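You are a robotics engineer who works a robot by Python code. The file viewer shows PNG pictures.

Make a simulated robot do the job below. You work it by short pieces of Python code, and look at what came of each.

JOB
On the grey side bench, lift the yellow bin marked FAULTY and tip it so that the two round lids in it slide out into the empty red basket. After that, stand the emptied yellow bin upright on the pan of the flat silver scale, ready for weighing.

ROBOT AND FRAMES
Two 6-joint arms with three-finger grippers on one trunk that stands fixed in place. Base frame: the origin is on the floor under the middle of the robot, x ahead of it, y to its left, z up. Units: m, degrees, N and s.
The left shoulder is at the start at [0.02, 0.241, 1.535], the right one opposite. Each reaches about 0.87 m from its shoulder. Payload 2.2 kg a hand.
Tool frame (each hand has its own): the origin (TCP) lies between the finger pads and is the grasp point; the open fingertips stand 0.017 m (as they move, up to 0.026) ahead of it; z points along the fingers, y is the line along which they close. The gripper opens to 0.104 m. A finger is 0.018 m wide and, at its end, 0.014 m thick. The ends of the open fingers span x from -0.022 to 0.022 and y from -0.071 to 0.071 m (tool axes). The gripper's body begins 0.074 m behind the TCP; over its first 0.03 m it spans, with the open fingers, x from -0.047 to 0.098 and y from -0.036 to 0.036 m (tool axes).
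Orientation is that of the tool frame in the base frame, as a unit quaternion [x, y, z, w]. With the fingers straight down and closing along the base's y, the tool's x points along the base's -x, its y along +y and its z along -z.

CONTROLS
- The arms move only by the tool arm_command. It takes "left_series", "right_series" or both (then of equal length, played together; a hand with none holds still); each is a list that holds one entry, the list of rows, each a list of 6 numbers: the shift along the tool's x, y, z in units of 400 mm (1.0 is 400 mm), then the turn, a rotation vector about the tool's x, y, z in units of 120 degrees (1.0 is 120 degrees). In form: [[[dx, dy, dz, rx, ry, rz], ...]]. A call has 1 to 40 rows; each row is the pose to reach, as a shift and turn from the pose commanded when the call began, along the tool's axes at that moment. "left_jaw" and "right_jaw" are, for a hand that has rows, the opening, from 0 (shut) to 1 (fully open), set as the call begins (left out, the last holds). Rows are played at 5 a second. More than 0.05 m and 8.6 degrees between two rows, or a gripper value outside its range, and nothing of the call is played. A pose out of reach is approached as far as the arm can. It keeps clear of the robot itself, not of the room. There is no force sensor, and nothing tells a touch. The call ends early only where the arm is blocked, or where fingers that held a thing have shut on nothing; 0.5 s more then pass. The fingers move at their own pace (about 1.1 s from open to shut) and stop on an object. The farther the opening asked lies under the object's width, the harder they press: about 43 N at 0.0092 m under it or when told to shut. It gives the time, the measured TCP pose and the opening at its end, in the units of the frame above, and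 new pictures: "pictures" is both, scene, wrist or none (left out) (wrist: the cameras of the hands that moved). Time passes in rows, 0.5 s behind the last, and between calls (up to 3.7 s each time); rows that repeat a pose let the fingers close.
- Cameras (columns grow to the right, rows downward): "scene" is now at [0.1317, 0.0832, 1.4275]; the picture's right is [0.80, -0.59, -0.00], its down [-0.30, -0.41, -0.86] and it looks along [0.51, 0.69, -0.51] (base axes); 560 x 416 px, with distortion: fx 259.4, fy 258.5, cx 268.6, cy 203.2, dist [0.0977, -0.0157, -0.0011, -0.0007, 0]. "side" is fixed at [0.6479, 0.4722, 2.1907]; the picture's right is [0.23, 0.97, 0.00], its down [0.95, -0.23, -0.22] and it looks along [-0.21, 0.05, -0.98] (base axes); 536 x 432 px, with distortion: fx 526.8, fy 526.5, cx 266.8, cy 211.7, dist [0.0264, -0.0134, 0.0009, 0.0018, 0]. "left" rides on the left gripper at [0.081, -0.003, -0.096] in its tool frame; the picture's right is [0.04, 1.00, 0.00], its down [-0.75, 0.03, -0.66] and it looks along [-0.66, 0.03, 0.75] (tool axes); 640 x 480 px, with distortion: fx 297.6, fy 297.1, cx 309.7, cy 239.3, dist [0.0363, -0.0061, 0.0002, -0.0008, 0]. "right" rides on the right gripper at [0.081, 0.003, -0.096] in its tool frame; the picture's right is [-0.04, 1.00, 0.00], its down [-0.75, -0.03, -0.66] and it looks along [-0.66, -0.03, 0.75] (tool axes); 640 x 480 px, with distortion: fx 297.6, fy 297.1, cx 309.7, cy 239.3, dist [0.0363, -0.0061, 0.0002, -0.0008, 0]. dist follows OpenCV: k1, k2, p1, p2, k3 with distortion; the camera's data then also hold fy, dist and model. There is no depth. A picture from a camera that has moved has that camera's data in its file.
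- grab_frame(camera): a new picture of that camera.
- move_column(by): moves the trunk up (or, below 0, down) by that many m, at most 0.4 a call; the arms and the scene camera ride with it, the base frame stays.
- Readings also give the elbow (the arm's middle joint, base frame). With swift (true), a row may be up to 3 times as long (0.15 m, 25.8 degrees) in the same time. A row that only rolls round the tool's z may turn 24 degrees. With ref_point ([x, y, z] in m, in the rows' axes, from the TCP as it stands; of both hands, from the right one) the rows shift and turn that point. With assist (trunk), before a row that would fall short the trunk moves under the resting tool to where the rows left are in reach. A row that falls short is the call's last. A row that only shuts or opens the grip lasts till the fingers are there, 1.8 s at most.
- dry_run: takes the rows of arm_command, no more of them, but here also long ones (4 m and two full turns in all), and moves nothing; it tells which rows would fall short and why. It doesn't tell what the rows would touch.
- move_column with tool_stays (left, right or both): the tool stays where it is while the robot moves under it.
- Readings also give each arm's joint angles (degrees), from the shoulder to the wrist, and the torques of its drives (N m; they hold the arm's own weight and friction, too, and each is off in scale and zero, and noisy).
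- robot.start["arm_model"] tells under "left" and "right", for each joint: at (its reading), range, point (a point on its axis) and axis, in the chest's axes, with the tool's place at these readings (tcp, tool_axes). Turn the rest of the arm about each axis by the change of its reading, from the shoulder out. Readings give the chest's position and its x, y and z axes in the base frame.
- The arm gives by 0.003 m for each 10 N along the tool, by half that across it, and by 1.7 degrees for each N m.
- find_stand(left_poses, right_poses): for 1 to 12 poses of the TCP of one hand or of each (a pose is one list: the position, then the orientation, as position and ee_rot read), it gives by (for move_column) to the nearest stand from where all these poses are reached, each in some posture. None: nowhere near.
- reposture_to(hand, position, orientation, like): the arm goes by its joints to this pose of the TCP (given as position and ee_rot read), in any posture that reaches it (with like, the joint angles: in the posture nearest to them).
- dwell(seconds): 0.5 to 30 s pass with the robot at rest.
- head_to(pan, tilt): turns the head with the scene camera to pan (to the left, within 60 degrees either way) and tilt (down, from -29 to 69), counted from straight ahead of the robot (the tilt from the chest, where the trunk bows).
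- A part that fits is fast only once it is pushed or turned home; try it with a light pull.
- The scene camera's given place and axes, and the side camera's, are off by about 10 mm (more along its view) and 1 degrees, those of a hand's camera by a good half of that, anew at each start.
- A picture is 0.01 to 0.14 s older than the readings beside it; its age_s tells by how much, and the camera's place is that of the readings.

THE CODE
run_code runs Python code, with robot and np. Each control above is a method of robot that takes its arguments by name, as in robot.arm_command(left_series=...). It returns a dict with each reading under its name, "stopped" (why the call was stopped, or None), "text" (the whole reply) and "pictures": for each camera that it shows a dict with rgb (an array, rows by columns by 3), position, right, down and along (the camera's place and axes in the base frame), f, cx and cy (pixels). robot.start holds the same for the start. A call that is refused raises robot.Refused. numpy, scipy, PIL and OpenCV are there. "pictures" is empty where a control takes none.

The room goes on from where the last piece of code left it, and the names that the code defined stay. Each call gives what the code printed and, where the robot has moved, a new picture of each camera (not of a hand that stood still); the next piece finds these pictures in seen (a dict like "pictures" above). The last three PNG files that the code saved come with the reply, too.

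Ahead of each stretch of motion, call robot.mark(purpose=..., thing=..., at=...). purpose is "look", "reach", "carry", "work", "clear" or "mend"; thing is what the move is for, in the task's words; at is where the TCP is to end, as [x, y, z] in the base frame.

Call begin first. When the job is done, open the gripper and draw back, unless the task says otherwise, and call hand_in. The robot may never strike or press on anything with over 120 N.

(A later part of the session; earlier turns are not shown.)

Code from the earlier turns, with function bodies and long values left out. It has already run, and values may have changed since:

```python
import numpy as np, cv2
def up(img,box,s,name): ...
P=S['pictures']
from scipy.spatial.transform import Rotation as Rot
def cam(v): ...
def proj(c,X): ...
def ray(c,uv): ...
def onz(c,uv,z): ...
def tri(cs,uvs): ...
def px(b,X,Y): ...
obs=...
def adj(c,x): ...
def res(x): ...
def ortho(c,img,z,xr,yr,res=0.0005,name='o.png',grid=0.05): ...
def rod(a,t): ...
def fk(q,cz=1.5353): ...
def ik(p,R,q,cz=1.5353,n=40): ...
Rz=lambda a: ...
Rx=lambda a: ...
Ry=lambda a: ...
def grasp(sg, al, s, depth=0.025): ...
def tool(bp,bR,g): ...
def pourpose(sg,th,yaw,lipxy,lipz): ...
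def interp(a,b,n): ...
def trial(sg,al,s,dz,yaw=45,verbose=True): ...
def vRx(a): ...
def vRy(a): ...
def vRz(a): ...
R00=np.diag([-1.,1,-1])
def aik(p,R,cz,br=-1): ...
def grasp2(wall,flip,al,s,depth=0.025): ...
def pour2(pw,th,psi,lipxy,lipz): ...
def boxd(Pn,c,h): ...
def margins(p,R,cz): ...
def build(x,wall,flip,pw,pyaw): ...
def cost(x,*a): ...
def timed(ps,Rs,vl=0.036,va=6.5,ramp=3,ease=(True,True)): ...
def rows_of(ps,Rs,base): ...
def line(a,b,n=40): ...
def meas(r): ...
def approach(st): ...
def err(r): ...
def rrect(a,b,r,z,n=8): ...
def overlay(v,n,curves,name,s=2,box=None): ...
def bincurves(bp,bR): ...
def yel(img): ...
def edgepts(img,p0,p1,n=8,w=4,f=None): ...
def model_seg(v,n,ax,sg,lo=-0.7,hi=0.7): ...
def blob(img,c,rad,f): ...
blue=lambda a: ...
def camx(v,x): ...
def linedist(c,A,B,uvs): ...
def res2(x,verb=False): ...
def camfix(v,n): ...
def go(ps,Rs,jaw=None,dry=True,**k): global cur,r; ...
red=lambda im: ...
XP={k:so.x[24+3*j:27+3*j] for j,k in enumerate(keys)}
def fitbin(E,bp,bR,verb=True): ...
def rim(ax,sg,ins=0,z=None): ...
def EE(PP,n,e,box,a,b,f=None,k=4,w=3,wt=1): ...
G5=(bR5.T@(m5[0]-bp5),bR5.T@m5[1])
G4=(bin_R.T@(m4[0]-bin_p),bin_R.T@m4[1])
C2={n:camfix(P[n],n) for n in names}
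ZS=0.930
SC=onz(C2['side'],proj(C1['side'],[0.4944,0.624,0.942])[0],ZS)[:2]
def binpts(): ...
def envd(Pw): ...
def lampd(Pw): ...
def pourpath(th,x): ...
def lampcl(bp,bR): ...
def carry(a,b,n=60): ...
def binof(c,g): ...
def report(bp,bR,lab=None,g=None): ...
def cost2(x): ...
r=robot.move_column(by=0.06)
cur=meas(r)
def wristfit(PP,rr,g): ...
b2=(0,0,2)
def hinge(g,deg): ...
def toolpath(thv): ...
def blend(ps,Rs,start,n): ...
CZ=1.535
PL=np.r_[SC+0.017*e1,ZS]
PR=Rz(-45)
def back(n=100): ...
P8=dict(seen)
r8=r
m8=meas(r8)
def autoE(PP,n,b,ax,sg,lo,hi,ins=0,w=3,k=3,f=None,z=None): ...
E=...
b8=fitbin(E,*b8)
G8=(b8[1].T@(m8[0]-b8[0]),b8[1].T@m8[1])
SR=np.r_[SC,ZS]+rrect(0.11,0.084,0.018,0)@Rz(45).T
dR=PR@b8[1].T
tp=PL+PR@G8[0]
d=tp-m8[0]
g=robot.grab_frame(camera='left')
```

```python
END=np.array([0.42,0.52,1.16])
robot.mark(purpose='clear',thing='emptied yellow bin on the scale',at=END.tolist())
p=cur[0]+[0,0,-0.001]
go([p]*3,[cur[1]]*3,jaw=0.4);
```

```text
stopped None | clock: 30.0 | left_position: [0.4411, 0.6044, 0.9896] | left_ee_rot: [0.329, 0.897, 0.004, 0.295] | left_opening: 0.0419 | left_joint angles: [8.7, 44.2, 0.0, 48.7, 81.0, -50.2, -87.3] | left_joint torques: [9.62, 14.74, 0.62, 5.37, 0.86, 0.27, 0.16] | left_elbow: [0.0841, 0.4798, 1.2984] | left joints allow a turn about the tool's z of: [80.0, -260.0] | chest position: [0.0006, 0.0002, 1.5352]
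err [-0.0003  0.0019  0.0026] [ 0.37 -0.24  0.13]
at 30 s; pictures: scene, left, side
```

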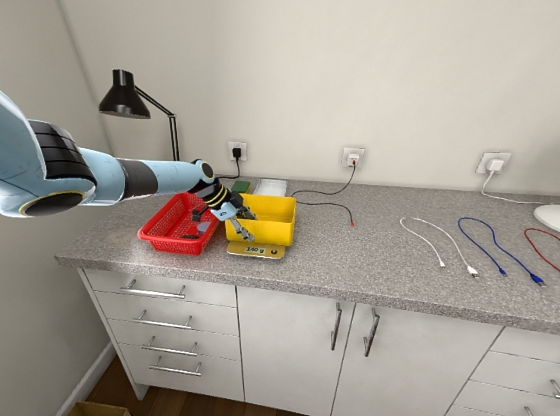

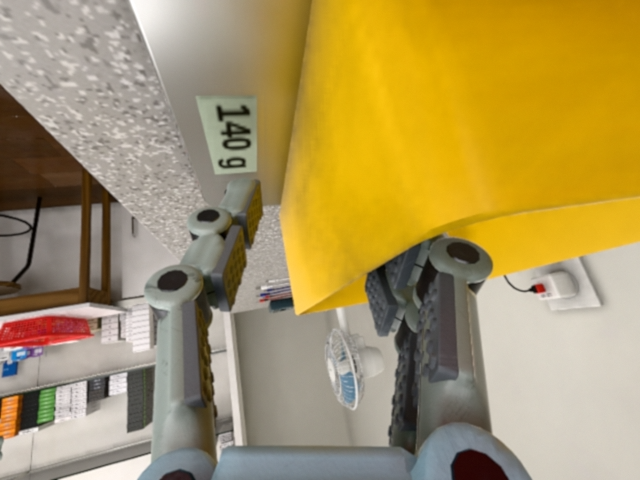

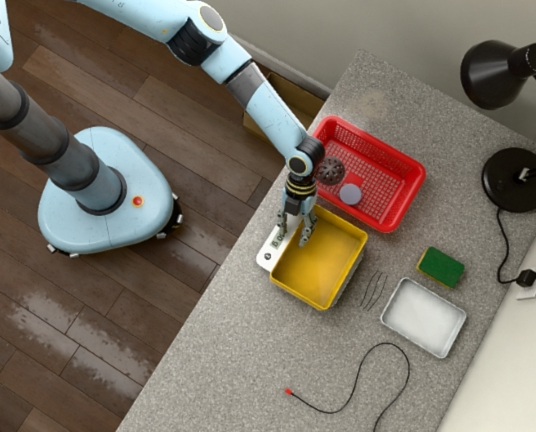

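```python
p0=cur[0];p1=p0+[0,0,0.075]
t=np.linspace(0,1,50)[1:,None]
ps=np.vstack([np.linspace(p0,p1,20),(1-t)**2*p1+2*t*(1-t)*(p1+[0,0,0.07])+t*t*END])
Rend=Rz(-25)@Ry(-12)@R00
rv=Rot.from_matrix(Rend@cur[1].T).as_rotvec()
Rs=Rot.from_rotvec(np.vstack([np.zeros((20,1)),t**1.3])*rv).as_matrix()@cur[1]
ps,Rs=timed(ps,Rs,vl=0.028,va=6,ramp=3)
m,q=margins(ps,Rs,CZ);print(m.min(0).round(0),len(ps));assert m[:,1].min()>20
go(ps,Rs,jaw=1.0);
```

```text
[35. 76. 30. 82. 85. 67.  9.] 11
stopped None | clock: 32.7 | left_position: [0.4191, 0.5199, 1.1619] | left_ee_rot: [0.214, 0.971, -0.018, 0.105] | left_opening: 0.1042 | left_joint angles: [2.7, 58.3, 0.0, 94.6, 62.5, -83.5, -21.0] | left_joint torques: [9.38, 13.67, 0.27, 4.32, 0.27, 0.12, 0.0] | left_elbow: [0.058, 0.5346, 1.3581] | left joints allow a turn about the tool's z of: [150.0, -190.0] | chest position: [0.0006, 0.0002, 1.5352]
err [-0.0009 -0.0001  0.0019] [ 0.43 -0.44  0.2 ]
at 33 s; pictures: scene, left, side
```

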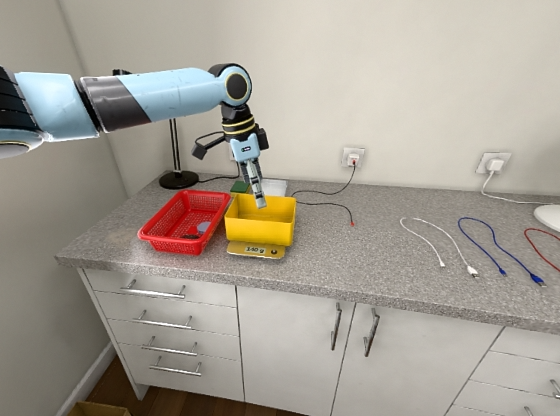

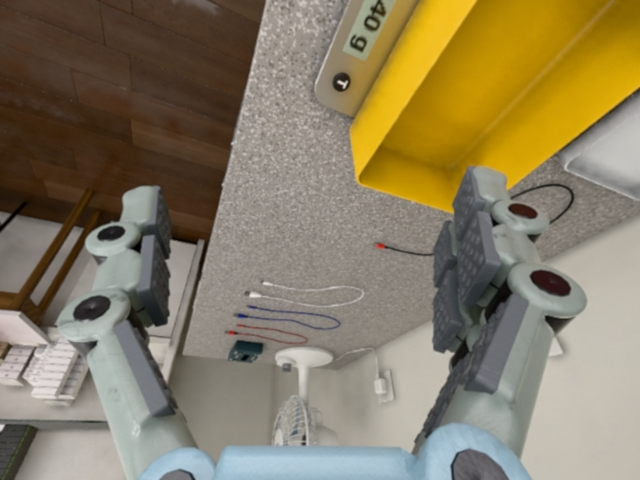

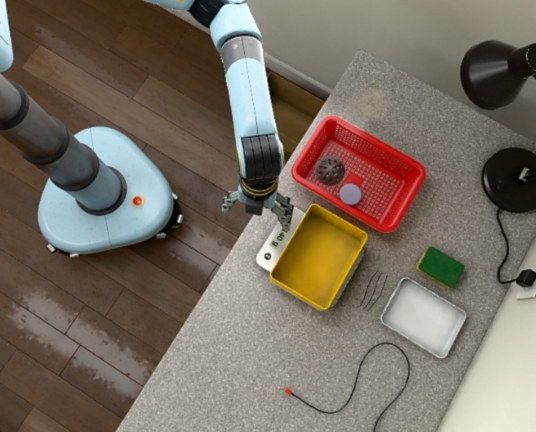

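```python
up(seen['side']['rgb'],(240,30,536,370),3,'a.png')
up(seen['scene']['rgb'],(125,170,310,275),6,'b.png')
d=np.abs(cv2.GaussianBlur(seen['side']['rgb'],(3,3),0).astype(int)-cv2.GaussianBlur(P['side']['rgb'],(3,3),0)).clip(0,127).astype(np.uint8)*2
up(d,(0,0,536,432),2,'c.png')
```

```text
at 33 s; pictures: a.png, b.png, c.png
```

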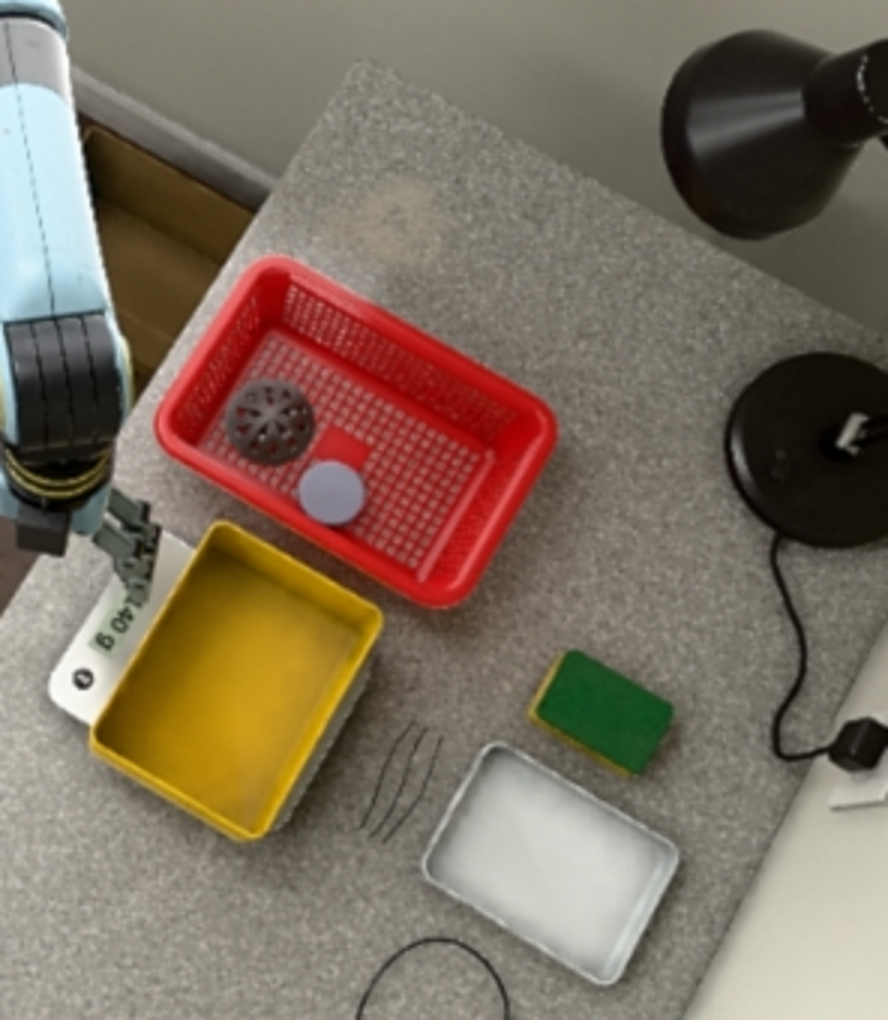

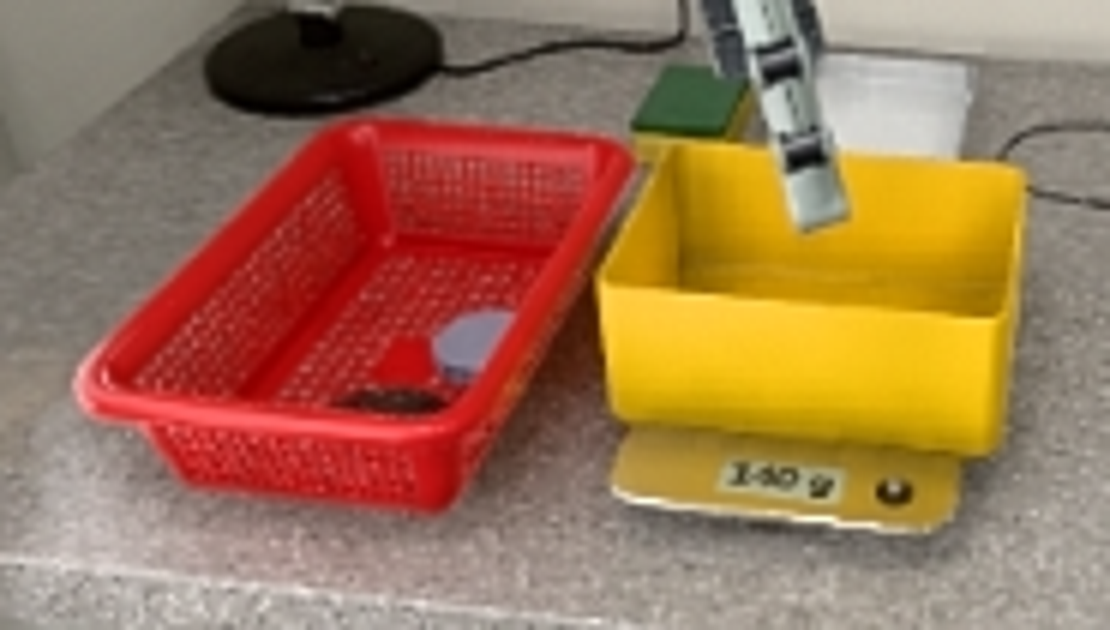

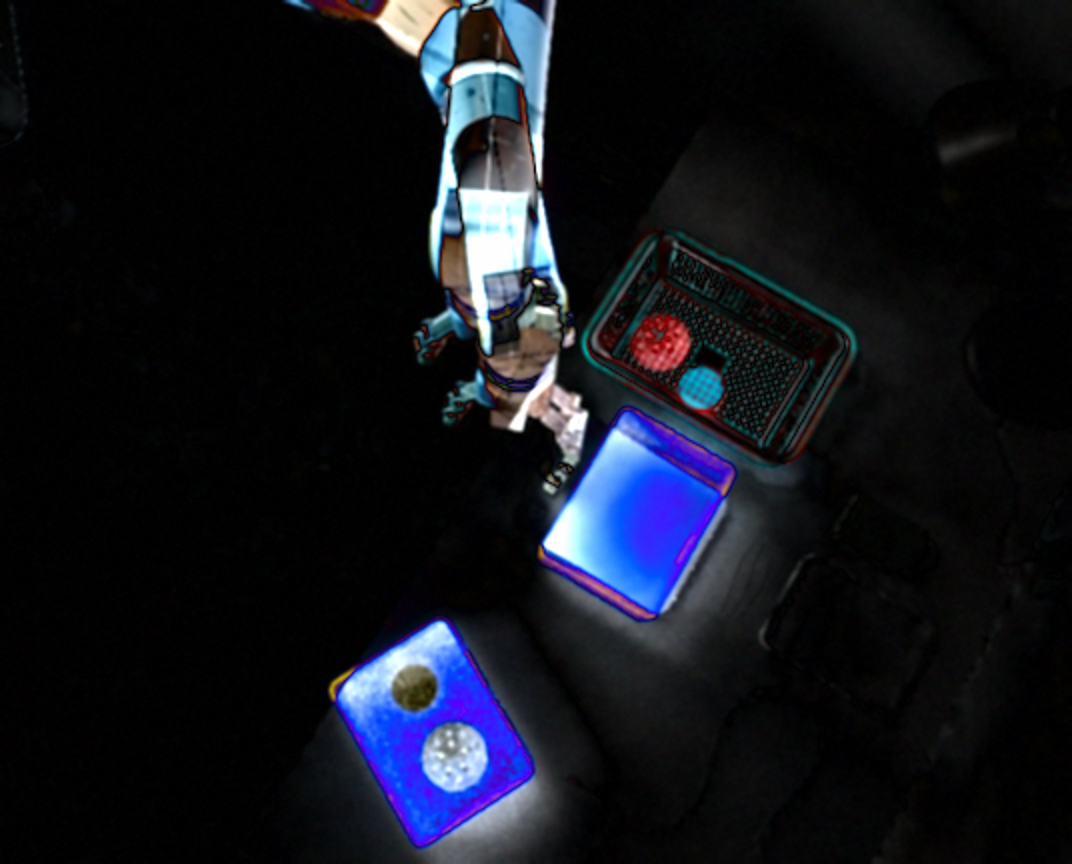

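Request:
hand_in()

```text
Handed in.
```

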